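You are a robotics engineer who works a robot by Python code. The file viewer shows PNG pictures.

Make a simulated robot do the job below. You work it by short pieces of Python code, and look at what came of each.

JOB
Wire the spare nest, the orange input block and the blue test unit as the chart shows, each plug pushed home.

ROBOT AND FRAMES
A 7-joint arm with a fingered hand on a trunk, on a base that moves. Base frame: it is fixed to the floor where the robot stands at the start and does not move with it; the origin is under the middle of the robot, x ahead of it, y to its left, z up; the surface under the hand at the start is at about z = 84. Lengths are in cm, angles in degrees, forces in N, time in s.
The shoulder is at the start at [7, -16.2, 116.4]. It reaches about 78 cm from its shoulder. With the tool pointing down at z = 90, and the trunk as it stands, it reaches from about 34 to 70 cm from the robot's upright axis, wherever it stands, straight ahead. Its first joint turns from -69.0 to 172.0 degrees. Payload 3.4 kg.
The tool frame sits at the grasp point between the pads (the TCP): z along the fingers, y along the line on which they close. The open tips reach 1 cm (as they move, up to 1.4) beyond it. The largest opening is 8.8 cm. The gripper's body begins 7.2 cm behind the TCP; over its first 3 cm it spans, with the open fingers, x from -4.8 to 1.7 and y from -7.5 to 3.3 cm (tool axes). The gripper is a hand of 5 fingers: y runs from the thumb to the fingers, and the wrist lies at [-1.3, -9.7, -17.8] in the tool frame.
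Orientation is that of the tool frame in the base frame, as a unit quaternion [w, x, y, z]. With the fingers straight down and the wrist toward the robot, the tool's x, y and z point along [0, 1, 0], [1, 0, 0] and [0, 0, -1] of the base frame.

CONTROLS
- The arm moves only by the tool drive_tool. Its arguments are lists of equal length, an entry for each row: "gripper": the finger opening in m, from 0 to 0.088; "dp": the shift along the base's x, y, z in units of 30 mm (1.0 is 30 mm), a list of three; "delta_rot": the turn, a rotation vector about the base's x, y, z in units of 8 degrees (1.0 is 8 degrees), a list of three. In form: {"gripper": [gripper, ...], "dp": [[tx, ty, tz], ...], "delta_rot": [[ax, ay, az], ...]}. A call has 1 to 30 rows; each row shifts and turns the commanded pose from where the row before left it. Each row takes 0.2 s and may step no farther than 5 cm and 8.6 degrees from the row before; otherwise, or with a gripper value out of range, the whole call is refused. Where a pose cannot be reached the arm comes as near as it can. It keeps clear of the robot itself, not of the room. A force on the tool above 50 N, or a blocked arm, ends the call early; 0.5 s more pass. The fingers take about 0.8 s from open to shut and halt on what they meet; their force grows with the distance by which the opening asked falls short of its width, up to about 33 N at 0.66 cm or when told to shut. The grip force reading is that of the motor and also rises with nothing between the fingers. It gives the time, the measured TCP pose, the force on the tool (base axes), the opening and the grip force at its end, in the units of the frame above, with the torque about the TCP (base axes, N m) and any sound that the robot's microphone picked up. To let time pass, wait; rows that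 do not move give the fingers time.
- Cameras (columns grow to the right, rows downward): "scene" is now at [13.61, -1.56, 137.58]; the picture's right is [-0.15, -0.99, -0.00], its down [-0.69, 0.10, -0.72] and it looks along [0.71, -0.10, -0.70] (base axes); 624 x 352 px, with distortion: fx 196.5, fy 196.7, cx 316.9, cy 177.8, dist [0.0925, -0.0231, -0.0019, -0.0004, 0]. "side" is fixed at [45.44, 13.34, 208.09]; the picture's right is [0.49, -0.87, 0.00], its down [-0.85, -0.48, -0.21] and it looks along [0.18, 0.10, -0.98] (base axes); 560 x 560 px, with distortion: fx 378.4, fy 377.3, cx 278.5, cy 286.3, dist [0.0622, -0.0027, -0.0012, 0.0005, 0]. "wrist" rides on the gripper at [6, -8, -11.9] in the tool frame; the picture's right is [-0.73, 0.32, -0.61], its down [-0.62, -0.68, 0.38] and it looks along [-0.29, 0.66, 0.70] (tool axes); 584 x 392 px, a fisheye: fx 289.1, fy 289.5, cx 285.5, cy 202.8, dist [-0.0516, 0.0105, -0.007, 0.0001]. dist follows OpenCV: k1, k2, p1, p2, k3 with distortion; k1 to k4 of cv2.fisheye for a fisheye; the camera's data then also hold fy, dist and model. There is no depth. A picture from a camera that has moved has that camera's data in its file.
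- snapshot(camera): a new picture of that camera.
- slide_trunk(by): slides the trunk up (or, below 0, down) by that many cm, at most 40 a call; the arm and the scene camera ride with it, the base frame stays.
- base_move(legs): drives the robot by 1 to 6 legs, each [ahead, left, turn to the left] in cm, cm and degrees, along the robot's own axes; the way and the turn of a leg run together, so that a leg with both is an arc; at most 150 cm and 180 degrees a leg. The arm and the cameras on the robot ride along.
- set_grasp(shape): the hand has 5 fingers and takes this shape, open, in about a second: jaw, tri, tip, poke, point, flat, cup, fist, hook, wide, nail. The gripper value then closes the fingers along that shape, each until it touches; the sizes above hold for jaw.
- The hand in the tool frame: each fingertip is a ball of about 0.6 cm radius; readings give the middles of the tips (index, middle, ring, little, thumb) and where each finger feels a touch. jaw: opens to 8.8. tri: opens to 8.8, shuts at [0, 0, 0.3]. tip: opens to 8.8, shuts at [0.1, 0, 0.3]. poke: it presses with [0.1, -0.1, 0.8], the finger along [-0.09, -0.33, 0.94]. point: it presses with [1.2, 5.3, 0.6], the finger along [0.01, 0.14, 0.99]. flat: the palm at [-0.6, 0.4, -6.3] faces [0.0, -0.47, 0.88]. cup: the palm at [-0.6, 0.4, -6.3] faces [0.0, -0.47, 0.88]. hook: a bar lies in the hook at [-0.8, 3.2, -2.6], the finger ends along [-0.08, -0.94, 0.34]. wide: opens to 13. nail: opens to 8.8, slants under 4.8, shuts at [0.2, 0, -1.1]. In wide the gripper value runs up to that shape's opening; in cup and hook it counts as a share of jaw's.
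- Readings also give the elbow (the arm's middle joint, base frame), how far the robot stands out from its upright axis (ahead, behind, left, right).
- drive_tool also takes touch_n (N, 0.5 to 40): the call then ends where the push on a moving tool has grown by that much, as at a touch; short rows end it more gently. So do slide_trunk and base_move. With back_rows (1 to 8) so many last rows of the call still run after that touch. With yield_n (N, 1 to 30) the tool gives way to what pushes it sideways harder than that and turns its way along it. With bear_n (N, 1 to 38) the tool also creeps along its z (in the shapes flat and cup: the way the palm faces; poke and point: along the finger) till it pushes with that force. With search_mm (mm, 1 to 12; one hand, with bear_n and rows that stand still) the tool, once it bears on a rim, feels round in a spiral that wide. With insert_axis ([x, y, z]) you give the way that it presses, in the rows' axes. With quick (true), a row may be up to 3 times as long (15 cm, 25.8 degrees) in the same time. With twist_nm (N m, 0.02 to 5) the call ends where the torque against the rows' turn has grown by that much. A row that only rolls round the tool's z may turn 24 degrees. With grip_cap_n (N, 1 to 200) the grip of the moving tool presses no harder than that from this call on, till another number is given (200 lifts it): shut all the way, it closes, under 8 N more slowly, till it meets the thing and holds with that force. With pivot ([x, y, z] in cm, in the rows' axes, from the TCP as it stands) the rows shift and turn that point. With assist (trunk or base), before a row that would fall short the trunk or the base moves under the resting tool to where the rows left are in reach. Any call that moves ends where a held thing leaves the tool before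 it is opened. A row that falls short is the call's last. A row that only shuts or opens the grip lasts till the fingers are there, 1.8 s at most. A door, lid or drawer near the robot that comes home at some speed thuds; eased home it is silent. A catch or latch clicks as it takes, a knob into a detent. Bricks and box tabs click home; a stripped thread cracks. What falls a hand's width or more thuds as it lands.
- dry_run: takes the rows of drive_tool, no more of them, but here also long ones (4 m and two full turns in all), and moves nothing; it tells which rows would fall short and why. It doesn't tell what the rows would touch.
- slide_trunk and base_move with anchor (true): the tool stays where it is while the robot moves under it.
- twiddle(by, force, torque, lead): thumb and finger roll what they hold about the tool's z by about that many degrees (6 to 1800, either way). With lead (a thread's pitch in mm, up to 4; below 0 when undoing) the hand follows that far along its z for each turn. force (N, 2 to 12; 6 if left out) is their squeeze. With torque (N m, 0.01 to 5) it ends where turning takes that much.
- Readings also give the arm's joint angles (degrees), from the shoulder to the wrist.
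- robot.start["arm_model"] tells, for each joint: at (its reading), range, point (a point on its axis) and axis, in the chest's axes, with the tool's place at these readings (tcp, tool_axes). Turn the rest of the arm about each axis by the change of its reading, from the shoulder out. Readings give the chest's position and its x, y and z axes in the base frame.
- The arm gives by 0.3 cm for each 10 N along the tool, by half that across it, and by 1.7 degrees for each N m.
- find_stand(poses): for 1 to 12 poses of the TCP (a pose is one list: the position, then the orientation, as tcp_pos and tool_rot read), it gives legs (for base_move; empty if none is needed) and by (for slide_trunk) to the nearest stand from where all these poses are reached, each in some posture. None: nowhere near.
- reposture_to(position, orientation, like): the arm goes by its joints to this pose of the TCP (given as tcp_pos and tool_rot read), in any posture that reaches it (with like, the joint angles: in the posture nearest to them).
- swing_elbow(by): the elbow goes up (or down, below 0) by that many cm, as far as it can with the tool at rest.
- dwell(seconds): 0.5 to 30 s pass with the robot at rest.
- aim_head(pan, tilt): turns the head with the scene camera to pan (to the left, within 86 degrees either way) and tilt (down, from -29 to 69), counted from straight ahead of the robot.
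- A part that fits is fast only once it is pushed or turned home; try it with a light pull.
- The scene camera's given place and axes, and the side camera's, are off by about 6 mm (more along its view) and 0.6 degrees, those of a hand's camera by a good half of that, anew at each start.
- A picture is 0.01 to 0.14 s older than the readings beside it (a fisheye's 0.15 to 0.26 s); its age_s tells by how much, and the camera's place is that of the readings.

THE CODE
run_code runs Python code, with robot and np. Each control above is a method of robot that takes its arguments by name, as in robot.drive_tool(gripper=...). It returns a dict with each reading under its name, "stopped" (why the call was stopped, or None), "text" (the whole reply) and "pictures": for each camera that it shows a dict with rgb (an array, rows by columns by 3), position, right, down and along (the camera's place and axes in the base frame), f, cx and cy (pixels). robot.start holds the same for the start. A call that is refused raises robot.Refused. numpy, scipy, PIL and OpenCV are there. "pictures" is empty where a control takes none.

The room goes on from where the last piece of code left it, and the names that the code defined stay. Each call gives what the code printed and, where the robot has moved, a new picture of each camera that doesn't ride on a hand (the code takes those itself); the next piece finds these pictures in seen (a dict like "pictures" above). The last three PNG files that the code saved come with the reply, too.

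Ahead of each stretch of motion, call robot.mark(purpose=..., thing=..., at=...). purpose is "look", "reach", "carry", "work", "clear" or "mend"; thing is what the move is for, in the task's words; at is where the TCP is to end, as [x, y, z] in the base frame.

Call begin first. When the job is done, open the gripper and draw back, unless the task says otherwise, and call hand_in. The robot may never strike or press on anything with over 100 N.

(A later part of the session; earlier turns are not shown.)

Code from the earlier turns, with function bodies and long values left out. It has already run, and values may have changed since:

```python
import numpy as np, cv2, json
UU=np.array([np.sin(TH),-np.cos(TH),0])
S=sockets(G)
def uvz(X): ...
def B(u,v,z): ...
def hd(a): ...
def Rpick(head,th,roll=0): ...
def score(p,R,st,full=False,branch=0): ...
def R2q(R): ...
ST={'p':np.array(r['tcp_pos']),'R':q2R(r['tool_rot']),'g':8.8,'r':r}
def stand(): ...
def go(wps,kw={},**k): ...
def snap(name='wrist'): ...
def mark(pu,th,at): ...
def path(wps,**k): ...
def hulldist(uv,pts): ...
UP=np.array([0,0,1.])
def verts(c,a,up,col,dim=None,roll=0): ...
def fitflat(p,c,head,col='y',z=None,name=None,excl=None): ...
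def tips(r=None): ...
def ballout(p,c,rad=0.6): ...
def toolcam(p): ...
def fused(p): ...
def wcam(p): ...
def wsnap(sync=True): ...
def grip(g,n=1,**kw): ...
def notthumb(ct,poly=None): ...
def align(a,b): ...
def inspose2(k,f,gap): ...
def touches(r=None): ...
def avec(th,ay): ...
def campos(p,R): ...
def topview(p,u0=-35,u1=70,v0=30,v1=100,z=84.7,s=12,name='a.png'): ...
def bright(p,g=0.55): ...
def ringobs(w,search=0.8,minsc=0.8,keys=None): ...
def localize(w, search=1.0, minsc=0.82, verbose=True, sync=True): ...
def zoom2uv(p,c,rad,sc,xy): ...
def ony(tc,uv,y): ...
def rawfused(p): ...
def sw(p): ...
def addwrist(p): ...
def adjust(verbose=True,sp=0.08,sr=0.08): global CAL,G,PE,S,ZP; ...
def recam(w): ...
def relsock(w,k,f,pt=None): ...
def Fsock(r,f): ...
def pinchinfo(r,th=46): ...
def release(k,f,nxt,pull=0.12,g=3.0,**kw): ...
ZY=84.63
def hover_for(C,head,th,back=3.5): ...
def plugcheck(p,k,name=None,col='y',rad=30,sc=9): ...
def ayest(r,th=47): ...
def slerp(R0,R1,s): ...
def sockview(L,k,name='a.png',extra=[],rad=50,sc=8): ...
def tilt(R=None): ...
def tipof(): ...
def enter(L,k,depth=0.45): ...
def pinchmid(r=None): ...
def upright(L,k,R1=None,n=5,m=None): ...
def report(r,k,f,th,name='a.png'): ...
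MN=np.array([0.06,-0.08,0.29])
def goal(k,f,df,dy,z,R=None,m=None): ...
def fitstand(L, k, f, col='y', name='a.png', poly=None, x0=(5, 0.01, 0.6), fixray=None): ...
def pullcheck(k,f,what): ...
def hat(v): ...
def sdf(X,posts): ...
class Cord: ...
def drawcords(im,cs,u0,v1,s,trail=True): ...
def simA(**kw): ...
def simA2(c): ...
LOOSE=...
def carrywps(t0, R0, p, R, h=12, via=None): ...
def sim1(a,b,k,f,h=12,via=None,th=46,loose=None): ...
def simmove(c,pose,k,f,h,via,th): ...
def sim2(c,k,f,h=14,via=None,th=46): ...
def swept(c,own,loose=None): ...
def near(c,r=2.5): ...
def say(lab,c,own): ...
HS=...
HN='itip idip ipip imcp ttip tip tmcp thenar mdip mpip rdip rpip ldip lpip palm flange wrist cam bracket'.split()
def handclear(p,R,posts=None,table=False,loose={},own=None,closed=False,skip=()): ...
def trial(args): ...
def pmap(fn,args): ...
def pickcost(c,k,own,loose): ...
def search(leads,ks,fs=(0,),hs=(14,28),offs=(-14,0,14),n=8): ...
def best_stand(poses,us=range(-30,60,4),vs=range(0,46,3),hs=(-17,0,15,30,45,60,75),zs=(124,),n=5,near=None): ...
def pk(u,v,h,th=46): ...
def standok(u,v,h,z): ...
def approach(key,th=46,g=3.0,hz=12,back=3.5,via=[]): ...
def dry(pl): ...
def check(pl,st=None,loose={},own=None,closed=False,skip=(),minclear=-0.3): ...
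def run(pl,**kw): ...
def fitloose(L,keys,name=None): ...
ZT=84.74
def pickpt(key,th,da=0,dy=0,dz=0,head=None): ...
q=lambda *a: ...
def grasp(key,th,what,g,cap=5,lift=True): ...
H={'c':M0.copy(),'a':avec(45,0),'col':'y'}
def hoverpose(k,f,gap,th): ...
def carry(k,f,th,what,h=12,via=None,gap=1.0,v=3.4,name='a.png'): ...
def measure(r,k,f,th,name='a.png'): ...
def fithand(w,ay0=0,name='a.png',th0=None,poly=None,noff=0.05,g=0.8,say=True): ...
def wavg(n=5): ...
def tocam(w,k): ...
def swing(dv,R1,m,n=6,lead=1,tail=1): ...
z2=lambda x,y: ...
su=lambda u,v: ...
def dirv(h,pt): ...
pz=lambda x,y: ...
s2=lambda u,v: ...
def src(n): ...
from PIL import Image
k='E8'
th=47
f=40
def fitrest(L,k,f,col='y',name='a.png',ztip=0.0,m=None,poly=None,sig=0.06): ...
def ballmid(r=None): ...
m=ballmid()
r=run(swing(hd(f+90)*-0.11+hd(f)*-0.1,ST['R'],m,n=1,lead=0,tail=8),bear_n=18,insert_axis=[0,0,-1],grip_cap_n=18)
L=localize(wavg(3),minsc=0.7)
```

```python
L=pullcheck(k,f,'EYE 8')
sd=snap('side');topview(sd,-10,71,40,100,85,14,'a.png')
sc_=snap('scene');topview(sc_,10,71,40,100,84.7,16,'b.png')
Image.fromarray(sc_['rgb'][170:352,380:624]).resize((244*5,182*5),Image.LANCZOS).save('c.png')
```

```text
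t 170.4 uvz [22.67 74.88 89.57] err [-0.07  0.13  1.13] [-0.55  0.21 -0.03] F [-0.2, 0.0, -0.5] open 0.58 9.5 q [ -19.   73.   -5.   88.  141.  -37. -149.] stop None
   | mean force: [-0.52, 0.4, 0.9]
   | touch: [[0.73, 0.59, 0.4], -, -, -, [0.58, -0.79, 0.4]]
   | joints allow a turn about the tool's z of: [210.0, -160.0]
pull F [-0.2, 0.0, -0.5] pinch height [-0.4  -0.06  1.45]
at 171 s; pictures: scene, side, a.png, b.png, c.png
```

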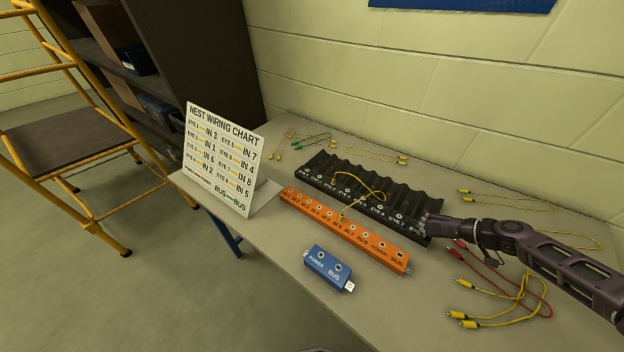

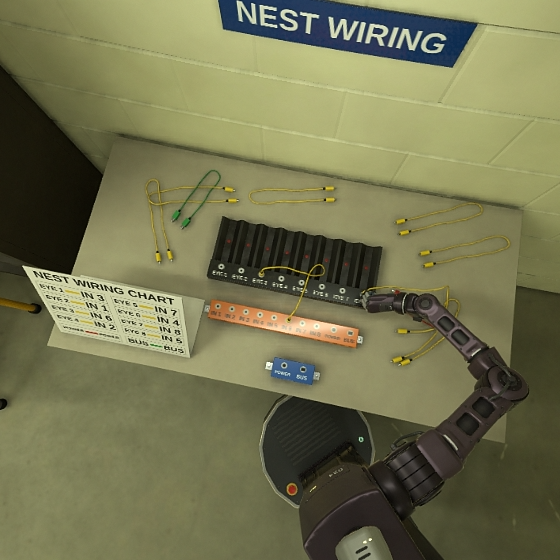

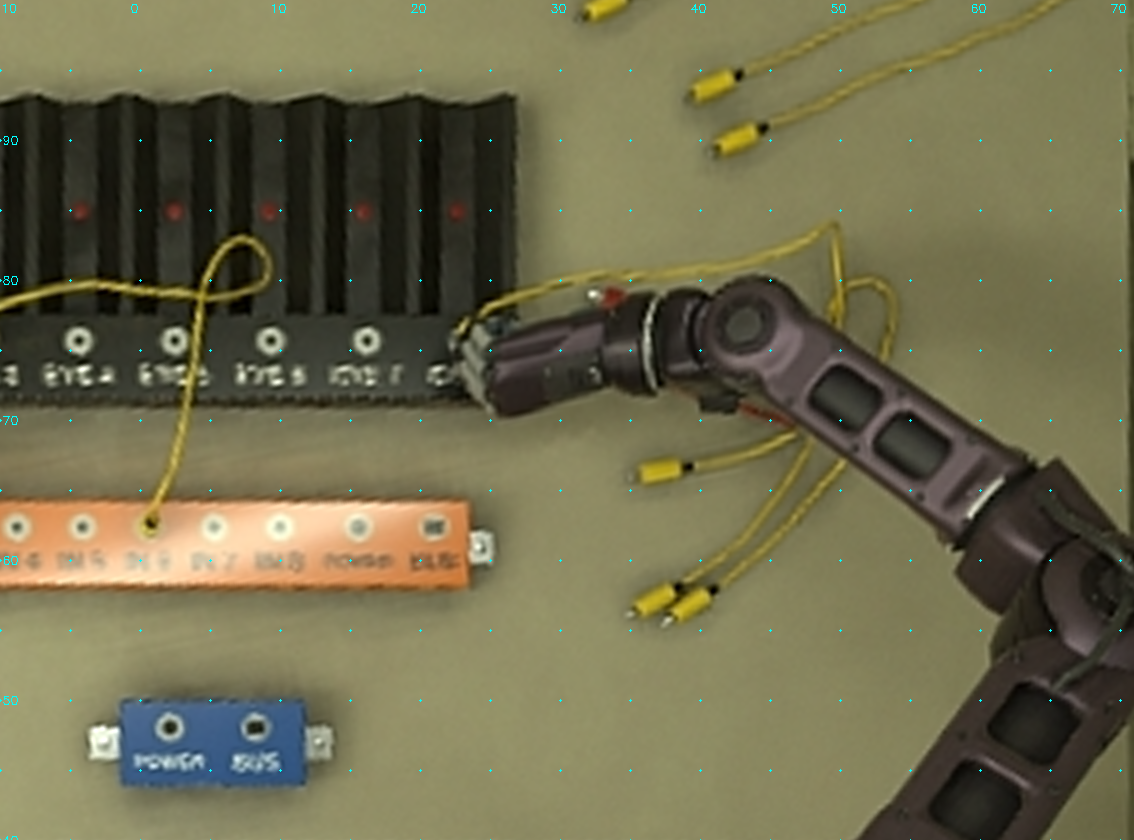

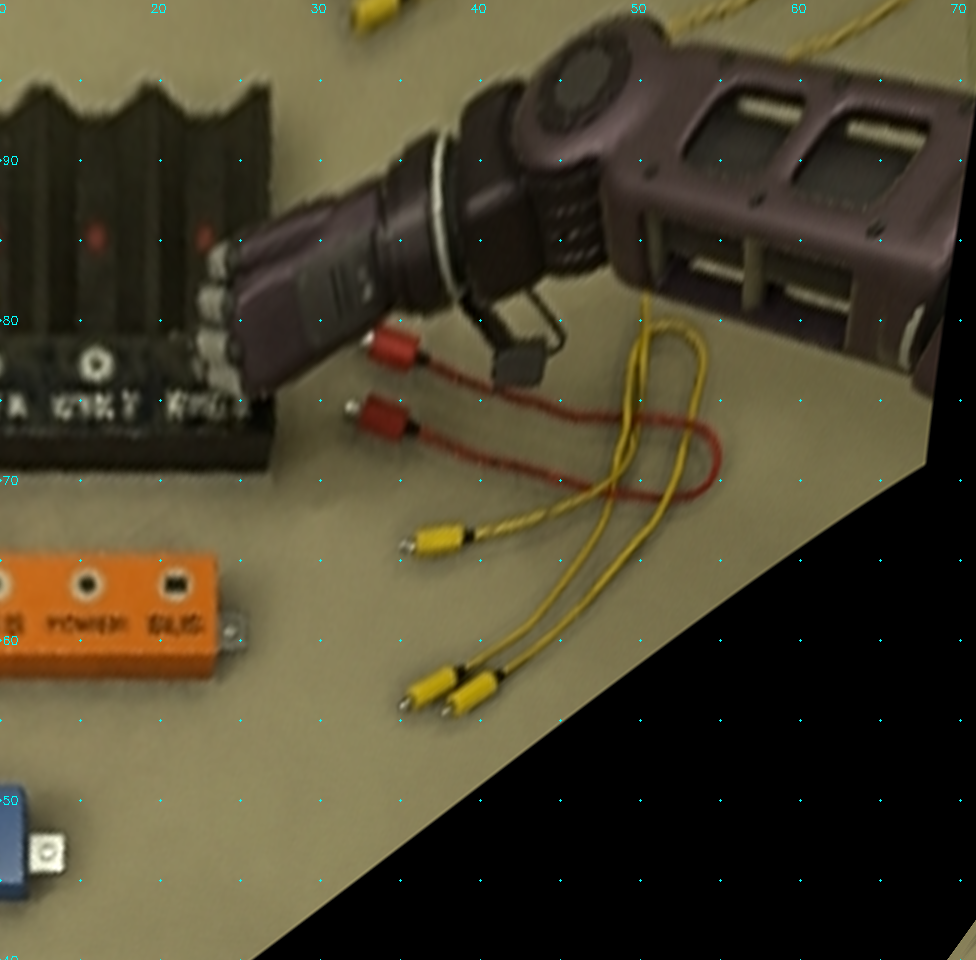

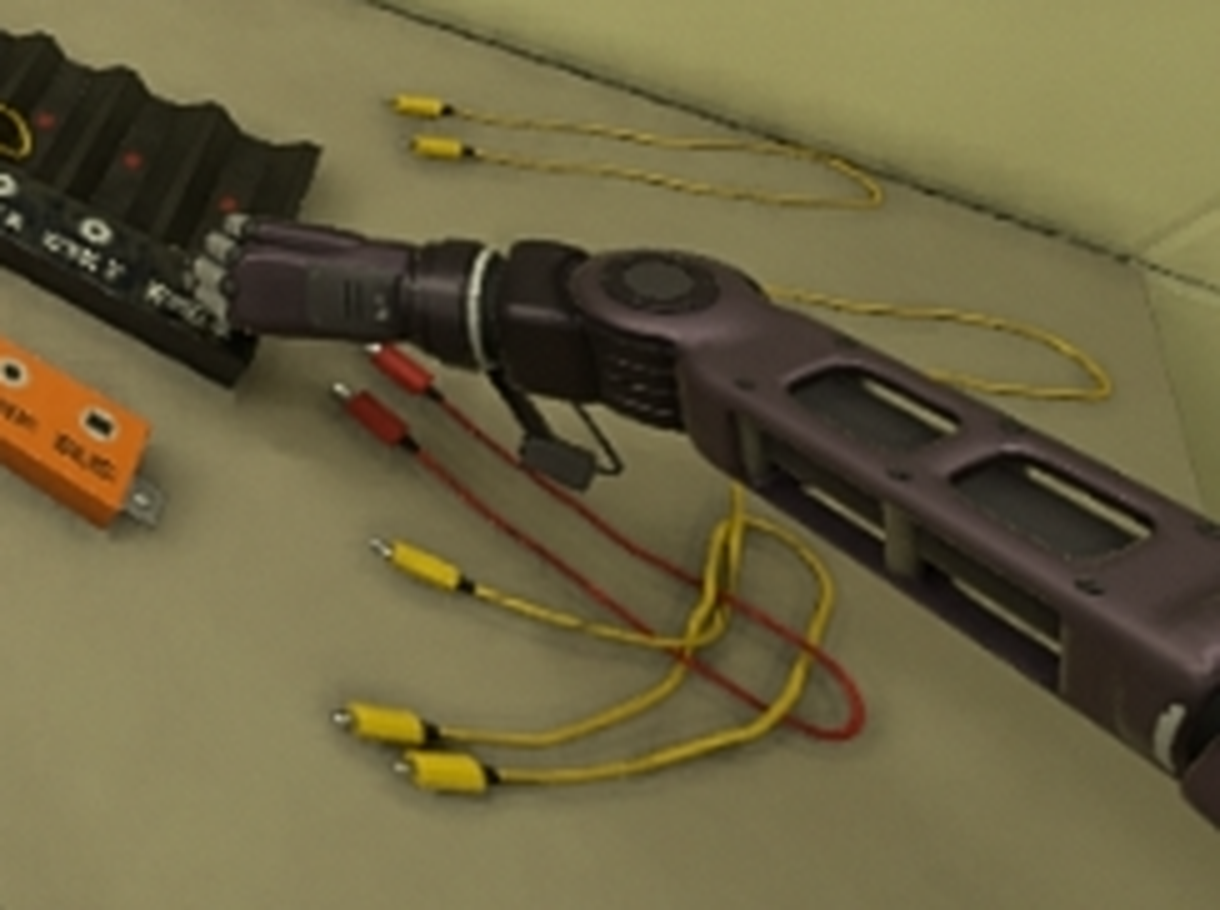

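```python
r=ST['r'];print(r['text'][:600]);L=localize(wavg(3),minsc=0.7);pinchinfo(r,th);print(relsock(L,k,f,ballmid()))
x,pose_,im=fitstand(L,k,f,x0=(1,0.01,0.1))
Image.fromarray(bright(L,0.7)['rgb']).resize((1168,784),Image.LANCZOS).save('b.png')
```

```text
t: 170.4
tcp_pos: [78.24, 0.42, 89.57]
tool_rot: [0.351, -0.436, 0.806, 0.194]
wrist_force: [-0.2, 0.0, -0.5]
mean force: [-0.52, 0.4, 0.9]
torque: [0.05, 0.01, 0.01]
opening: 0.58
finger_force: 9.5
shape: tip
fingertips: [[0.72, 0.79, 0.38], [-0.74, -0.18, -4.91], [-2.14, -0.36, -5.56], [-3.15, -0.48, -6.0], [0.51, -1.21, 0.23]]
touch: [[0.73, 0.59, 0.4], -, -, -, [0.58, -0.79, 0.4]]
joint angles: [-18.6, 73.3, -5.4, 87.8, 141.2, -37.2, -149.0]
elbow: [65.83, -34.21, 114.1]
joints allow a turn about the tool's z of: [210.0, -160.0]
trunk travel left (down, up): [-72.3, 21.7]
robot x, y, headi
rings ['I7', 'I8', 'IP', 'IB'] shift uvz [ 0.02  0.04 -0.17] rot [ 0.08 -0.02  0.03] rms px 0.14
   index centre f -0.36 y 0.79 a 0.54 contact-centre f 0.01 y -0.20 a 0.02
   thumb centre f -0.32 y -1.21 a 0.29 contact-centre f 0.08 y 0.42 a 0.17
[-0.41 -0.18  1.54]
lean f 1.7 y -0.2 gap 0.11 res 1.08
at 171 s; pictures: a.png, b.png
```

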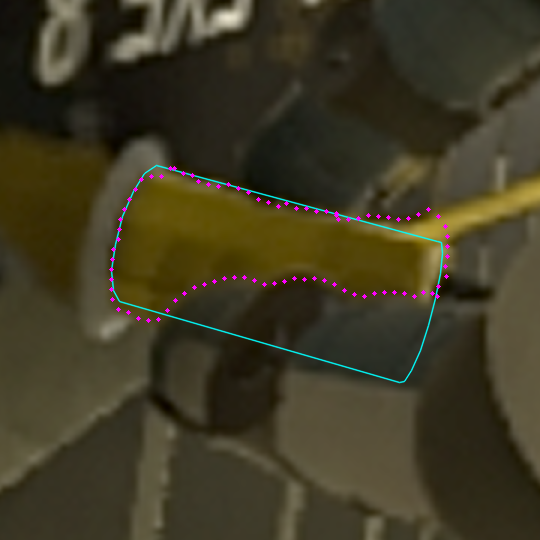

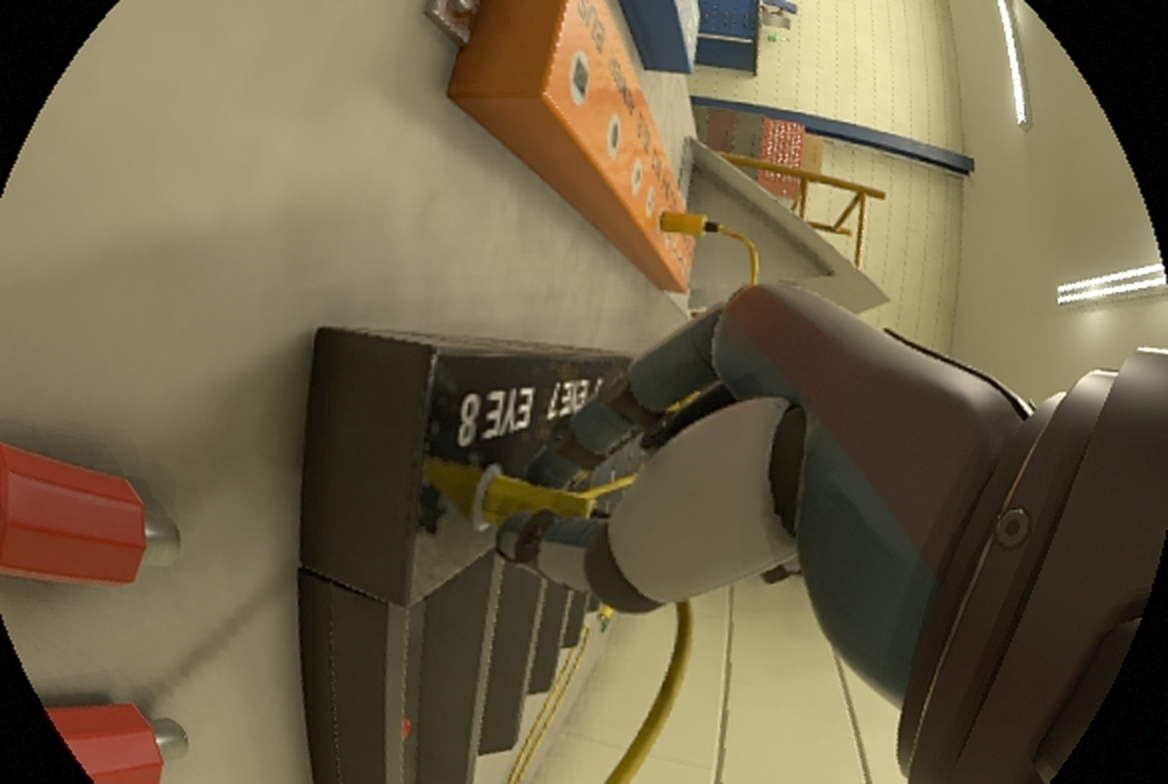

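```python
def avgsnap(name,n=8):
    ps=[snap(name) for _ in range(n)];p=dict(ps[0]);p['rgb']=np.mean([q['rgb'].astype(float) for q in ps],0).round().astype(np.uint8);return p
sc_=avgsnap('scene',10)
Image.fromarray(sc_['rgb'][262:325,500:560]).resize((60*16,63*16),Image.BICUBIC).save('a.png')
sd=avgsnap('side',6)
print(LOOSE)
LOOSE.pop('C2',None)
LOOSE['C1']=(37.2,66.4,98);LOOSE['R1']=(34.5,78.3,70);LOOSE['R2']=(33.9,74,70)
fitloose(sc_,['C1','B1','B2','R2']);fitloose(sd,['C1','B1','B2'])
```

```text
{'B1': (37.02, 57.25, 120), 'B2': (39.58, 56.98, 121), 'C1': (37.0, 64.6, 114), 'C2': (39.16, 61.76, 115.2), 'R1': (36.4, 77.6, 73), 'R2': (34.9, 73.6, 73), 'D1': (40.8, 94.1, 116), 'D2': (42.5, 90.2, 114), 'F1': (31.3, 103.7, 117), 'F2': (33.1, 99.9, 118), 'H1': (5.4, 110.9, -75), 'H2': (6.4, 106.8, -75), 'J1': (-28.9, 103.6, -90), 'J2': (-26.8, 99.7, -78), 'K1': (-46.6, 74.8, -153), 'K2': (-43, 76.3, -149), 'G1': (-44.4, 90.5, 164), 'G2': (-40.5, 88.6, 158)}
C1 [37.52 66.34 84.63] 97.9 0.23
B1 [37.14 57.16 84.63] 119.1 0.13
B2 [39.42 56.72 84.63] 123.1 0.1
R2 [33.95 73.76 84.8 ] 69.7 0.15
C1 [37.3  66.43 84.63] 100.1 0.35
B1 [38.19 57.   84.63] 53.6 1.3
B2 [38.19 56.99 84.63] 52.8 1.35
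at 171 s; pictures: a.png
```

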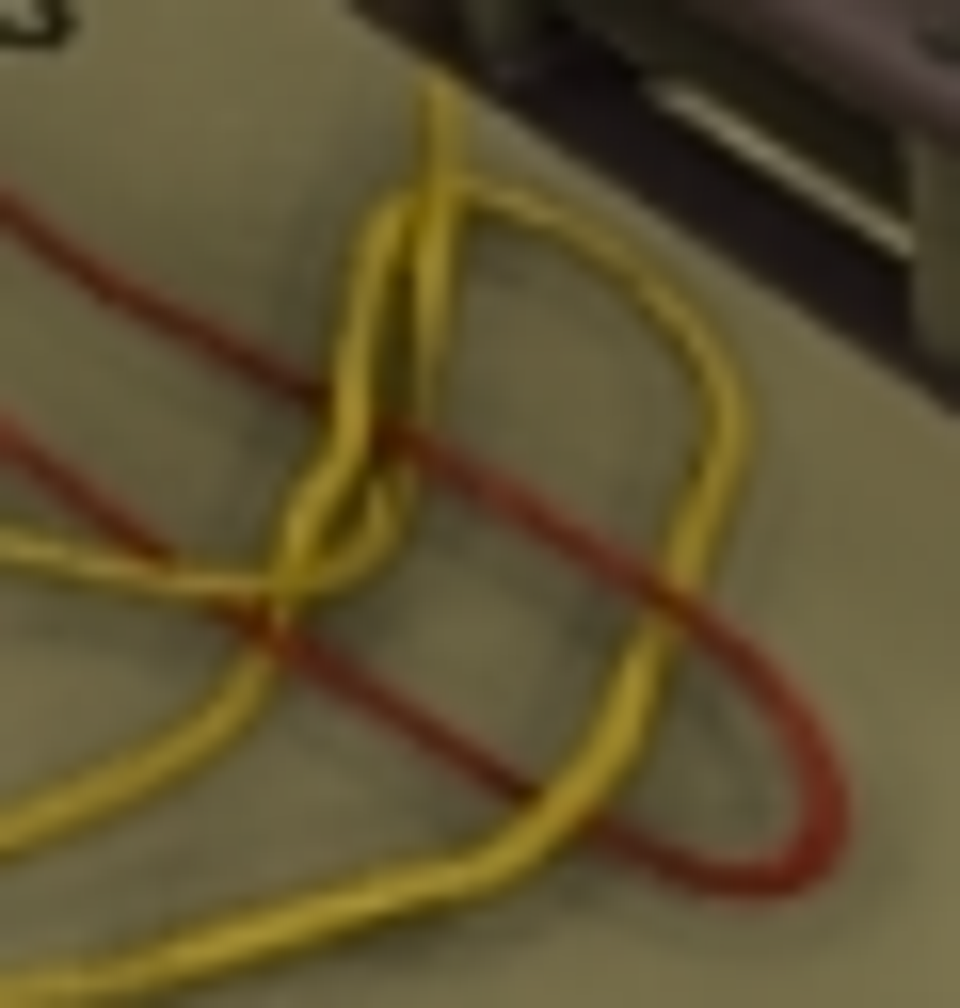

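```python
LOOSE.update(C1=(37.45,66.38,98.5),B1=(37.14,57.16,119),B2=(39.42,56.72,123),R2=(33.95,73.76,70),R1=(34.5,78.1,70))
st=stand();print(st)
H.update(c=np.array([0.05,-0.12,0.3]),a=avec(46,0),col='y')
for th_ in (40,46,55):
  H['a']=avec(th_,0)
  for f_ in (-60,-45,-30,-15,0,15,30,45,60,75,90):
    p,R=hoverpose('I5',f_,-0.9,th_);print(th_,f_,round(score(p,R,st),1),handclear(p,R,closed=True),handclear(p,R),np.round(campos(p,R),1))
H['a']=avec(46,0)
p,R=pickpt('C1',45);print(score(p,R,st,True),handclear(p,R,loose=LOOSE,own='C1'))
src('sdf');print(HN,HS)
```

```text
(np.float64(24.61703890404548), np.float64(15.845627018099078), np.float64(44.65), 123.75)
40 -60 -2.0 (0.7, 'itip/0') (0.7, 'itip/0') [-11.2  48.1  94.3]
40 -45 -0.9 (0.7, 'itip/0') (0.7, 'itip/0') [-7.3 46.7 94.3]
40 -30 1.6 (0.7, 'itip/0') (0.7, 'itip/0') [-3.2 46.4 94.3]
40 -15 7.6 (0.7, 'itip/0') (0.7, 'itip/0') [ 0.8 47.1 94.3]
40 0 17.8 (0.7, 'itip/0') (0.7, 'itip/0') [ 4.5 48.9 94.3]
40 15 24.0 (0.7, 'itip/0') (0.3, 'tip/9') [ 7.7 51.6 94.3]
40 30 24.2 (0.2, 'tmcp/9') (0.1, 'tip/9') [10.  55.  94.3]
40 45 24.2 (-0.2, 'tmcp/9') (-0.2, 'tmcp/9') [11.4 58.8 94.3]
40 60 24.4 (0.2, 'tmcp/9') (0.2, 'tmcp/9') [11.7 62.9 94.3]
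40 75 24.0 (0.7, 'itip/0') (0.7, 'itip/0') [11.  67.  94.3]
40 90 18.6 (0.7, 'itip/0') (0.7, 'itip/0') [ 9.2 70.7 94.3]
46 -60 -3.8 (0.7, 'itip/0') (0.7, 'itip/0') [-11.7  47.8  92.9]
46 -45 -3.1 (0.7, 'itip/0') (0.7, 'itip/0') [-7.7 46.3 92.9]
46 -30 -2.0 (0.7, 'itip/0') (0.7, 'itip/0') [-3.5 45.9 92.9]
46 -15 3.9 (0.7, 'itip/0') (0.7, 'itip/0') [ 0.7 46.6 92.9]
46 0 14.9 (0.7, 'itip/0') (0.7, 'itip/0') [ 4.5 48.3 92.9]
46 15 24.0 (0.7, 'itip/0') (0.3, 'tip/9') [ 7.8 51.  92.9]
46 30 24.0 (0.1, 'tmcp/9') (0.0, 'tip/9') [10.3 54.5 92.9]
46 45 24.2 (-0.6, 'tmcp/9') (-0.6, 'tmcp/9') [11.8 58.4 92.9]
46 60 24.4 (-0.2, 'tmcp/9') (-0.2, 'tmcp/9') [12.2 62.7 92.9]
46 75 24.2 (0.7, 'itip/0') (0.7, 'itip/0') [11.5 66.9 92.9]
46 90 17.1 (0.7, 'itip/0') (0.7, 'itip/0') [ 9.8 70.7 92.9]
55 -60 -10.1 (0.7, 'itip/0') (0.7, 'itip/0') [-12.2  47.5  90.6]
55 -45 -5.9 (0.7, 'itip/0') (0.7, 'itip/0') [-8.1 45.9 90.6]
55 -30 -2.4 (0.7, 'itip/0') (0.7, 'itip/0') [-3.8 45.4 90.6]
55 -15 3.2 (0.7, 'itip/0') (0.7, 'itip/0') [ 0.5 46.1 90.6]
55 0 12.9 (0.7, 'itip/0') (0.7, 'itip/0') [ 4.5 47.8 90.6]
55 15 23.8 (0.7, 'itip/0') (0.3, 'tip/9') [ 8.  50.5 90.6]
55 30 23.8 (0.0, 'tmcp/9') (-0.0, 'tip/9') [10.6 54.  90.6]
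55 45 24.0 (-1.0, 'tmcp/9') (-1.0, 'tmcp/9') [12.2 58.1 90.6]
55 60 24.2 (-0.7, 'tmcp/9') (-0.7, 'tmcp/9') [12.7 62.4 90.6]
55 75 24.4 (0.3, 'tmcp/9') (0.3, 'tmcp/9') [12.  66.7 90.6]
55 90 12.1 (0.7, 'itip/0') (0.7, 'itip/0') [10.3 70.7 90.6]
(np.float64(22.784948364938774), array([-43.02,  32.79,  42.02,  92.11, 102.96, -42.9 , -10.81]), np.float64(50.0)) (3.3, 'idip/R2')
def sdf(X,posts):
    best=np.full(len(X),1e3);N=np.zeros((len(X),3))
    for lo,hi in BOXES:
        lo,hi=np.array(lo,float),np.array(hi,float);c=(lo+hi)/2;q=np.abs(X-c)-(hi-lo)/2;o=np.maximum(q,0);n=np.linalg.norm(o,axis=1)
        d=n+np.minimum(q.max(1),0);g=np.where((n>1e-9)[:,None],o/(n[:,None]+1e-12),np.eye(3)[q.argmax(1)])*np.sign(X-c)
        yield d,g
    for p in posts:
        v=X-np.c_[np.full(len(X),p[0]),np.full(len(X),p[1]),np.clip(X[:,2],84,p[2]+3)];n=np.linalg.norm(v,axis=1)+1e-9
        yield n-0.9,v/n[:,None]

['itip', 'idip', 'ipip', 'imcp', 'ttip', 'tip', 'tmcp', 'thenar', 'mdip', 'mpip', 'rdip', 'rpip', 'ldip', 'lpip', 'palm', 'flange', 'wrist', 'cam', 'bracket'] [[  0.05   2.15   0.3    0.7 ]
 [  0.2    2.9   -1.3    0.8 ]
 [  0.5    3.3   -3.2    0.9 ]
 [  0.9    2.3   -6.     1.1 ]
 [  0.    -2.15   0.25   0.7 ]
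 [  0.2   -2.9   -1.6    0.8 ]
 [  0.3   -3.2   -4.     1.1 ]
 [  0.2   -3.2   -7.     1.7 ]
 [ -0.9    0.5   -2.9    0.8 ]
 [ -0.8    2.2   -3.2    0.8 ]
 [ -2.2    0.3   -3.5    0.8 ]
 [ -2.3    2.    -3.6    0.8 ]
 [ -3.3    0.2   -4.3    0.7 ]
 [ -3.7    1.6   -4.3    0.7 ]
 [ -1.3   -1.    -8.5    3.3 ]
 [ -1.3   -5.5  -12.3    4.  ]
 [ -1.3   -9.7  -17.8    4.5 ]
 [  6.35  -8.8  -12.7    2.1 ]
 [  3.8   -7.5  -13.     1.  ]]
at 171 s; pictures: none, as the robot has not moved
```

```python
th=45
hv,Rp=hover_for(B(*LOOSE['C1'][:2],ZY),LOOSE['C1'][2],th,3.5);R0=ST['R']
nxt=[(B(28.5,71,95),slerp(R0,Rp,0.3),3.0),(np.r_[(hv+(ST['p']-hv)*0.1)[:2],92],slerp(R0,Rp,0.85),3.0),(hv,Rp,3.0)]
pl=release('E8',40,nxt,pull=0)
check(pl,loose=LOOSE,own='C1',skip=('E8',))
print([handclear(p,R)[0] for p,R,_ in pl])
mark('clear','plug in EYE 8',pl[4][0]);r=run(pl[:2]) if False else None
mark('reach','other plug of the EYE 8 lead',hv);r=run(pl)
w=wsnap();L=localize(w)
C,h,e=fitflat(L,B(*LOOSE['C1'][:2],ZY),LOOSE['C1'][2],name='a.png');print(uvz(C),h,e)
Image.fromarray(bright(L,0.7)['rgb']).resize((1168,784),Image.LANCZOS).save('b.png')
```

```text
n 26 min score 22.2 clear (1.3, 'itip/2') at row 0
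[0.8, 0.8, 1.0, 1.9, 2.6, 3.2, 3.9, 4.7, 5.5, 6.3, 6.9, 7.3, 7.6, 7.7, 8.0, 8.3, 8.7, 9.2, 9.8, 10.5, 11.2, 11.7, 12.0, 12.4, 12.8, 13.0]
t 177.7 uvz [40.13 66.26 87.32] err [-0.05  0.07  0.08] [-0.   -0.09  0.41] F [0.7, 0.4, 0.1] open 2.91 0.1 q [-51.  36.  46.  94. 111. -42. -13.] stop None
   | joints allow a turn about the tool's z of: [20.0, -50.0]
rings ['E6', 'E7', 'I7', 'I8', 'IP', 'IB'] shift uvz [ 0.16  0.03 -0.12] rot [ 0.01 -0.03 -0.02] rms px 0.06
[37.28 66.33 84.63] 98.53521076046403 0.18911057834459577
at 178 s; pictures: scene, side, a.png, b.png
```

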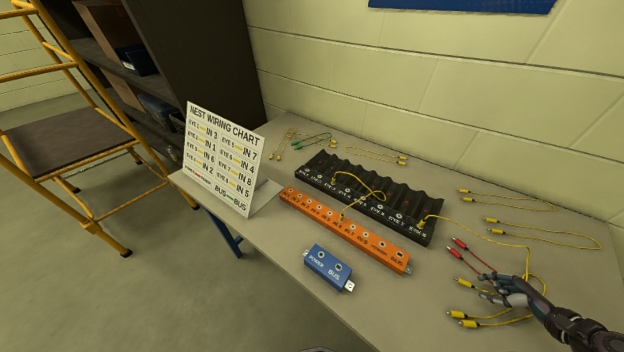

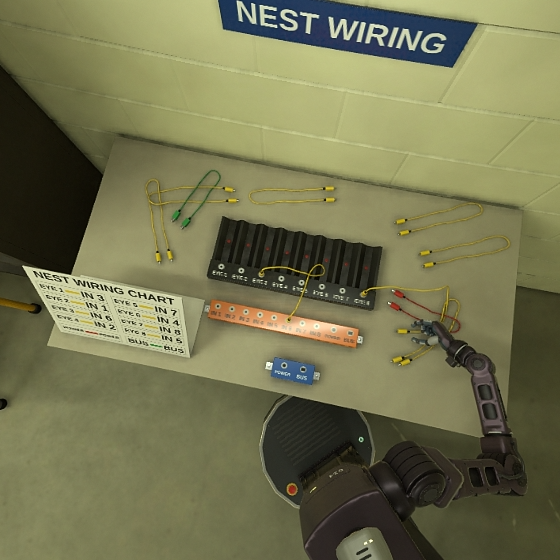

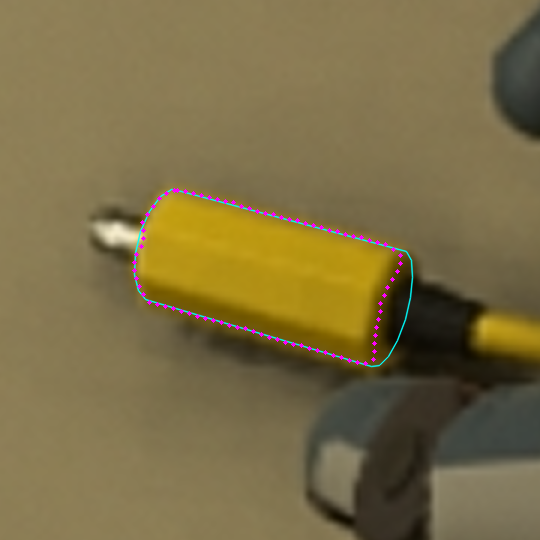

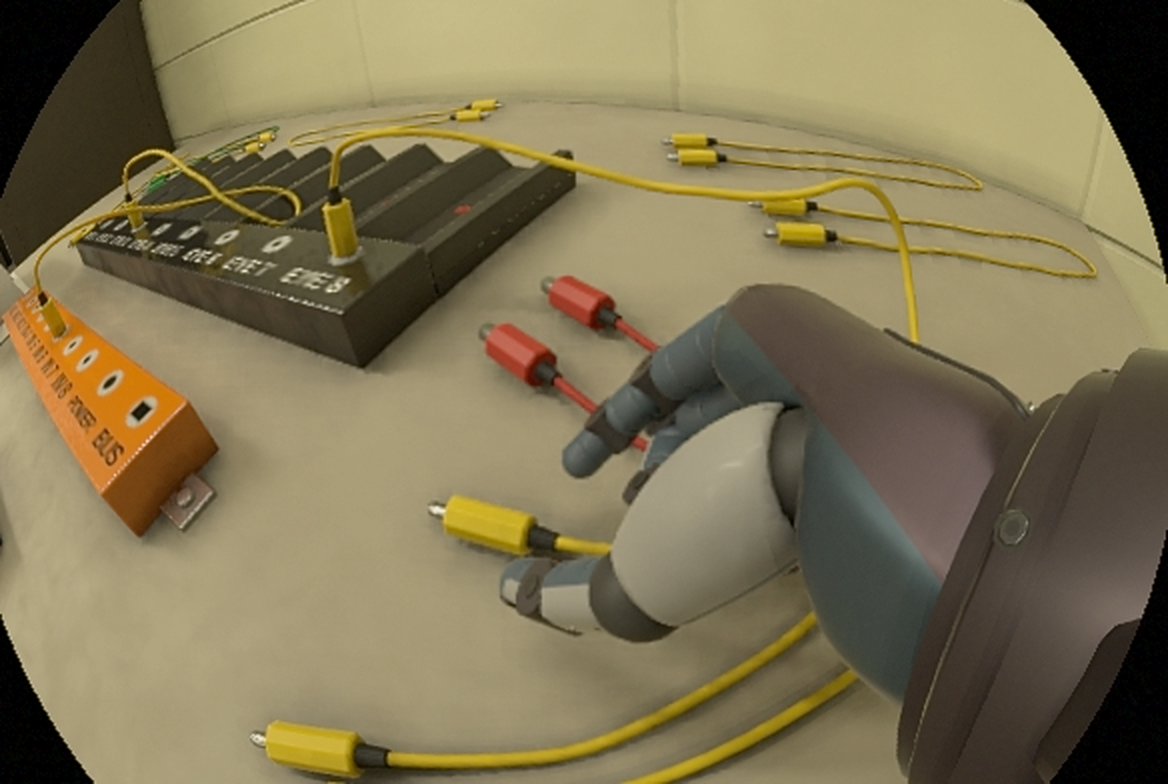

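```python
LOOSE['C1']=(*uvz(C)[:2],h);fitloose(L,['R1','R2','B1','D1','D2','F1','F2'])
p,R=pickpt('C1',th,dz=0.15);print(ZT,uvz(p))
mark('reach','other plug of the EYE 8 lead',p)
r=go([(p+[0,0,0.5]-hd(h)*0.3,R,3.0),(p,R,3.0)],v=1.3,blend=0.4)
L=localize(wsnap());print('meet rel plug',np.round([(L['t']+L['Rt']@MN-C)@x for x in (hd(h),R[:,1],UP)],2))
r=grasp('C1',th,'',3.0,cap=6)
w=wsnap();L=localize(w);H.update(c=L['Rt'].T@(C-L['t']),a=L['Rt'].T@hd(h),col='y');print(H,ayest(r,th));x=fithand(w,np.mean(ayest(r,th)))
```

```text
R1 [34.5  78.21 84.8 ] 70.4 0.25
R2 [33.86 73.88 84.8 ] 70.2 0.32
B1 [36.93 57.17 84.63] 120.7 0.42
D1 [41.01 94.39 84.63] 125.1 1.81
D2 [42.78 90.27 84.63] 110.0 0.5
F1 [ 33.24 100.23  84.63] 113.9 0.58
F2 [ 33.24 100.22  84.63] 115.0 0.51
84.74 [37.51 66.45 85.05]
t 178.6 uvz [37.29 66.43 85.27] err [-0.09  0.21  0.22] [ 0.26 -0.23 -0.23] F [-0.3, 0.0, 0.2] open 2.91 0.0 q [-48.  35.  40.  95. 107. -37. -10.] stop None
   | joints allow a turn about the tool's z of: [10.0, -60.0]
rings ['E5', 'E6', 'E7', 'I7', 'I8', 'IP', 'IB'] shift uvz [0.18 0.1  0.15] rot [0.13 0.03 0.01] rms px 0.09
meet rel plug [-0.03  0.11  0.62]
t 181.4 uvz [37.28 66.25 85.12] err [-0.26  0.16 -0.3 ] [-0.12  0.14 -0.24] F [0.5, 0.5, 2.6] open 0.56 5.9 q [-48.  36.  39.  95. 107. -37. -10.] stop None
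   | mean force: [-0.05, 0.12, 1.6]
   | touch: [[-0.02, 0.65, 0.37], -, -, -, [-0.1, -0.69, 0.34]]
   | joints allow a turn about the tool's z of: [10.0, -60.0]
   index centre f 0.09 y 1.04 a 0.11 contact-centre f 0.05 y -0.39 a -0.11
   thumb centre f 0.06 y -1.10 a -0.10 contact-centre f 0.12 y 0.41 a 0.02
rings ['E5', 'E6', 'E7', 'I7', 'I8', 'IP', 'IB'] shift uvz [ 0.05  0.18 -0.07] rot [0.   0.   0.02] rms px 0.05
{'c': array([-0.22, -0.09,  0.35]), 'a': array([ 0.71, -0.  ,  0.71]), 'col': 'y'} [np.float64(-5.473534807406676), np.float64(-3.3220676269079528)]
in hand c [-0.22 -0.12  0.38] theta 50.6 ay -4.4 W 1.31 tip [ 1.49 -0.33  1.84] res 0.40
at 181 s; pictures: scene, side, a.png
```

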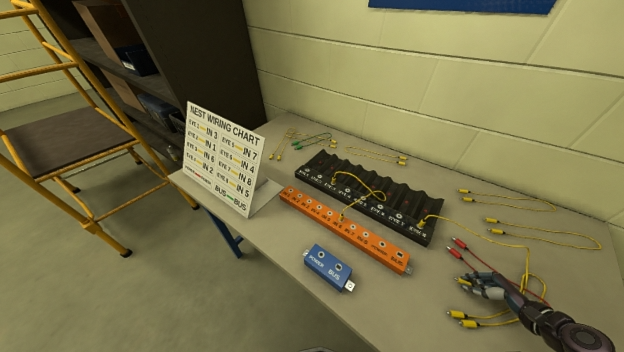

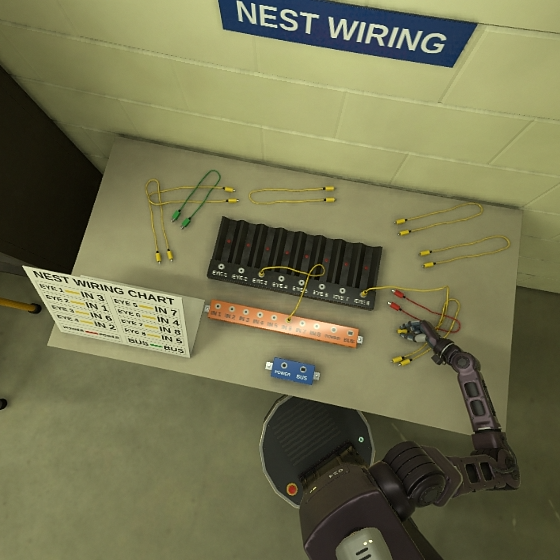

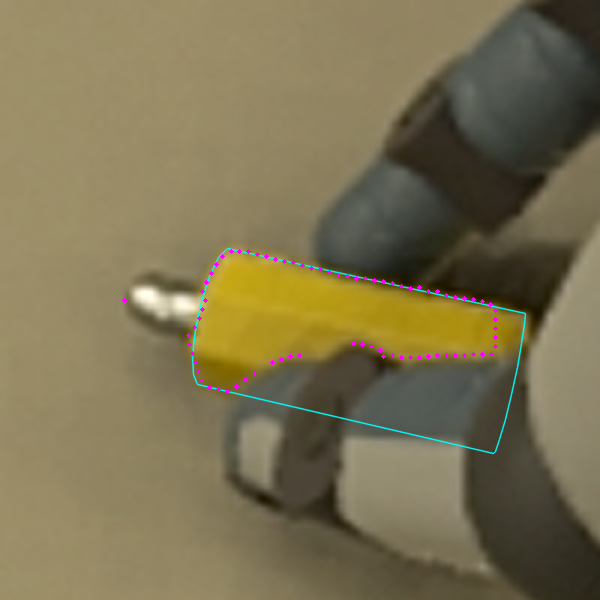

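```python
R0=ST['R'].copy();p0=ST['p'].copy();R1=Rpick(95,45)
wps=[(p0+[0,0,1.0],R0,None),(B(34,66.3,88.5),R0,None),(B(24,66,92),R1,None),(B(11,65.5,96),R1,None)]
pl=path(wps,v=2.2,w=6,blend=2)
check(pl,closed=True,minclear=-1)
mark('carry','yellow plug to IN 5',S['I5']+[0,0,3.5])
r=run(pl);pinchinfo(r,th)
w=wsnap();x=fithand(w,np.mean(ayest(r,th)))
sd=snap('side');topview(sd,-10,71,40,100,85,12,'b.png')
```

```text
n 15 min score 19.4 clear (4.2, 'ttip/0') at row 7
t 185.6 uvz [11.16 65.34 96.07] err [-0.1  -0.2   0.07] [-0.19  0.16  0.18] F [0.5, -0.4, 0.0] open 0.51 6.4 q [-12.  33.  12. 130.  30. -63.  69.] stop None
   | touch: [[0.01, 0.63, 0.51], -, -, -, [-0.19, -0.65, 0.5]]
   | joints allow a turn about the tool's z of: [20.0, -340.0]
   index centre f 0.09 y 1.04 a 0.11 contact-centre f 0.13 y -0.41 a 0.01
   thumb centre f 0.11 y -0.96 a -0.10 contact-centre f 0.24 y 0.31 a 0.07
in hand c [-0.37 -0.14  0.48] theta 55.5 ay -6.2 W 1.33 tip [ 1.45 -0.42  1.79] res 0.33
at 186 s; pictures: scene, side, a.png, b.png
```

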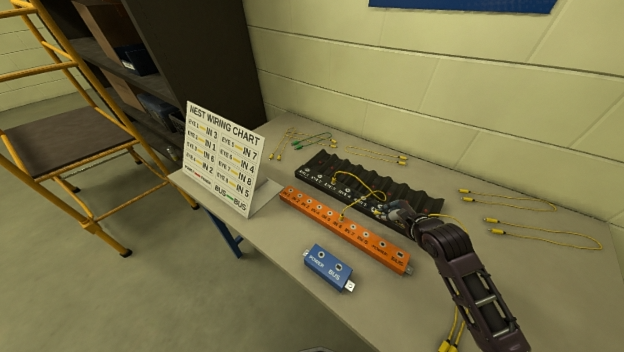

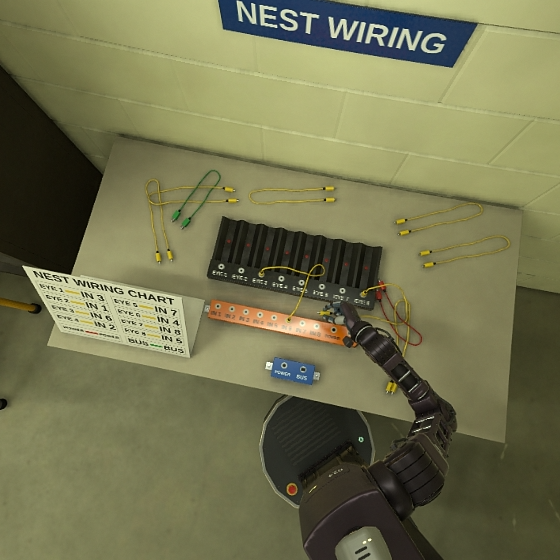

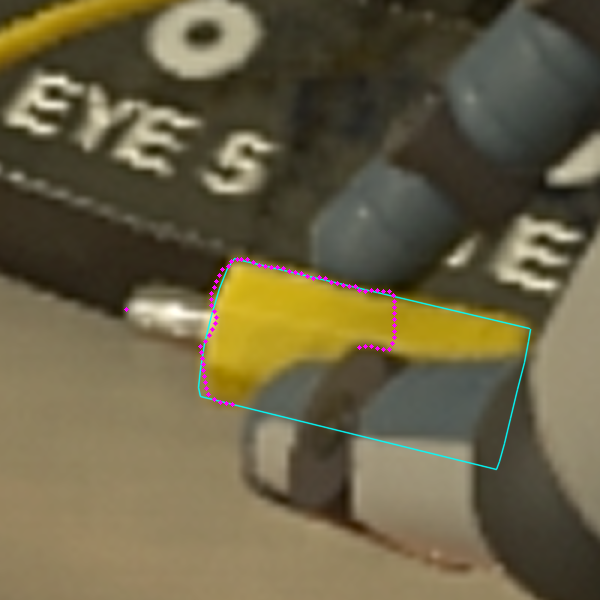

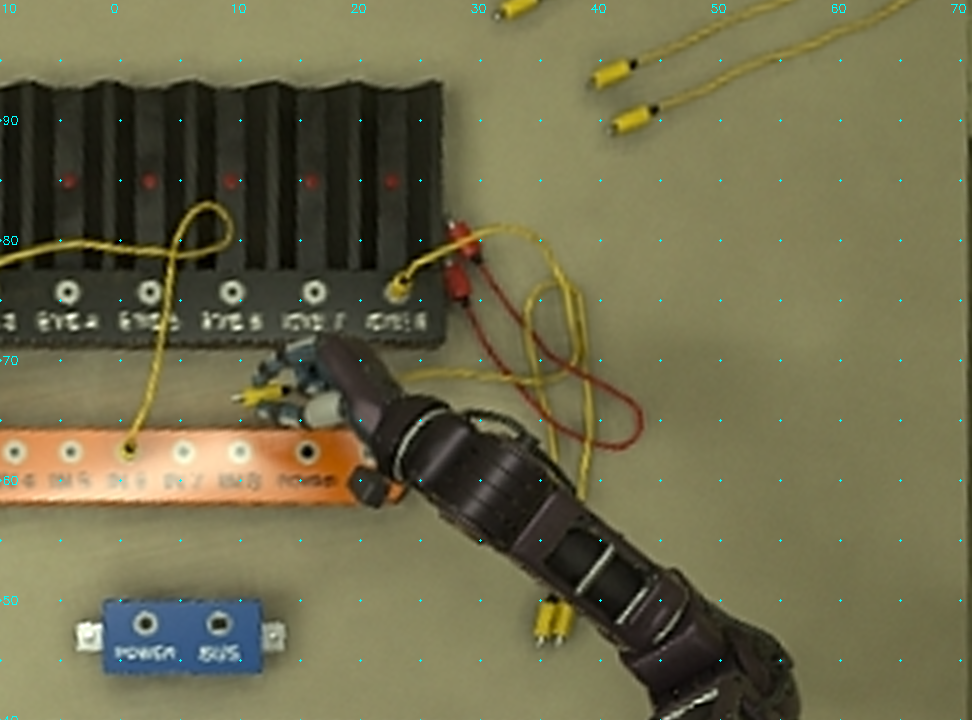

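```python
k='I5';f=8;th=53
H['a']=avec(56,-3)
p,R=hoverpose(k,f,1.1,th);R0=ST['R'].copy()
wps=[(B(2,64.5,97.3),slerp(R0,R,0.12),None),(B(-5.5,63,97),slerp(R0,R,0.42),None),(np.r_[p[:2],94.5]+UU*-0.8 if 'UU' in globals() else np.r_[p[:2],94.5],slerp(R0,R,0.88),None),(p,R,None)]
pl=path(wps,v=2.8,w=8,blend=2.5)
check(pl,closed=True);print('home',handclear(p-[0,0,2.1],R,closed=True),campos(p,R))
for p_,R_,_ in pl: print(uvz(p_+R_@tipof()),round(tilt(R_)),campos(p_,R_))
```

```text
n 19 min score 12.1 clear (1.9, 'tip/9') at row 18
home (0.3, 'itip/0') [ 6.34 48.93 92.91]
[ 7.75 64.68 95.94] 100 [ 15.16  56.76 109.66]
[ 5.46 64.4  96.16] 97 [ 12.68  56.14 109.77]
[ 2.8  64.09 96.4 ] 94 [  9.82  55.43 109.86]
[ 0.4  63.77 96.53] 91 [  7.22  54.64 109.79]
[-1.41 63.41 96.41] 86 [  5.19  53.67 109.35]
[-2.83 63.04 96.14] 80 [  3.59  52.62 108.62]
[-4.24 62.7  95.86] 74 [  2.1   51.64 107.83]
[-5.62 62.39 95.6 ] 68 [  0.71  50.74 106.99]
[-6.53 62.15 95.27] 62 [ -0.13  49.95 106.04]
[-6.65 61.99 94.83] 55 [ -0.08  49.32 104.93]
[-6.4  61.89 94.34] 49 [  0.41  48.82 103.76]
[-6.14 61.81 93.88] 42 [  0.98  48.43 102.59]
[-5.89 61.76 93.44] 36 [  1.62  48.16 101.45]
[-5.65 61.73 93.03] 29 [  2.32  48.   100.36]
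[-5.41 61.71 92.65] 22 [ 3.06 47.95 99.32]
[-5.14 61.74 92.1 ] 16 [ 3.87 48.04 98.14]
[-4.73 61.86 90.77] 10 [ 4.86 48.32 96.24]
[-4.27 62.04 88.97] 5 [ 5.85 48.71 94.01]
[-4.04 62.14 88.07] 4 [ 6.34 48.93 92.91]
at 186 s; pictures: scene, side
```

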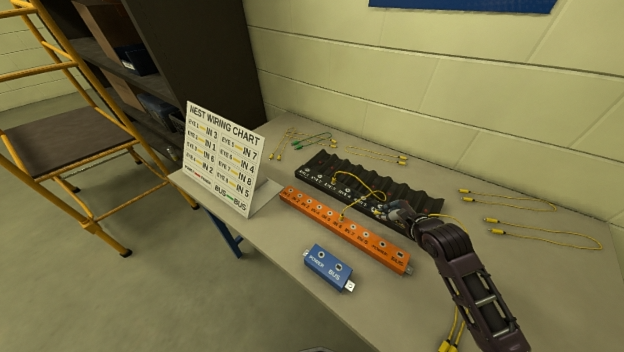

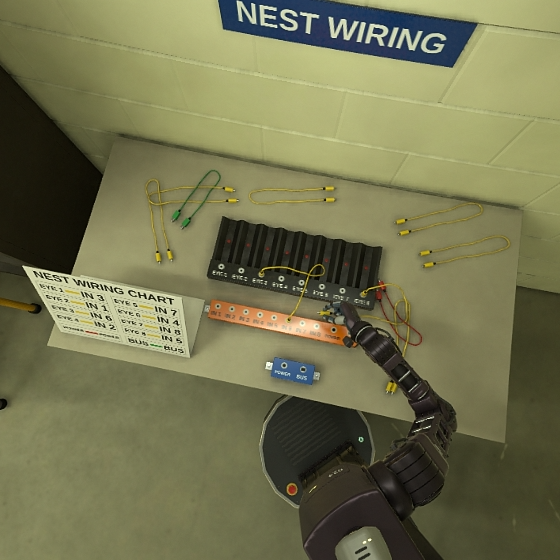

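```python
mark('carry','yellow plug to IN 5',p)
r=run(pl,grip_cap_n=5)
L=measure(r,k,f,th)
sd=snap('side');topview(sd,-10,71,40,100,85,12,'b.png')
```

```text
t 188.2 uvz [-5.35 62.93 96.81] err [0.98 1.45 6.5 ] [ 22.49  58.02 -38.89] F [0.2, 0.0, 0.4] open 0.0 4.8 q [ 23.  28. -30. 117.   5. -72.  42.] stop stopped in row 11: the held thing left the tool; the commanded pose is now the measured one
   | joints allow a turn about the tool's z of: [30.0, -240.0]
   | stopped in row 11: the held thing left the tool; the commanded pose is now the measured one
rings ['E1', 'E2', 'E4', 'E5', 'I1', 'I2', 'I3', 'I4', 'I5'] shift uvz [-0.29  0.06 -0.12] rot [-0.05 -0.06  0.27] rms px 0.08
numpy/_core/fromnumeric.py:3860: RuntimeWarning: Mean of empty slice.
  return _methods._mean(a, axis=axis, dtype=dtype,
numpy/_core/_methods.py:144: RuntimeWarning: invalid value encountered in scalar divide
  ret = ret.dtype.type(ret / rcount)
in hand c [ 0.06 -0.12  0.41] theta 56.0 ay -7.7 W 1.35 tip [ 1.89 -0.46  1.69] res nan
ay [-7.7] tip rel socket [0.08 3.17 8.15] tilt 60.5
at 188 s; pictures: scene, side, a.png, b.png
```

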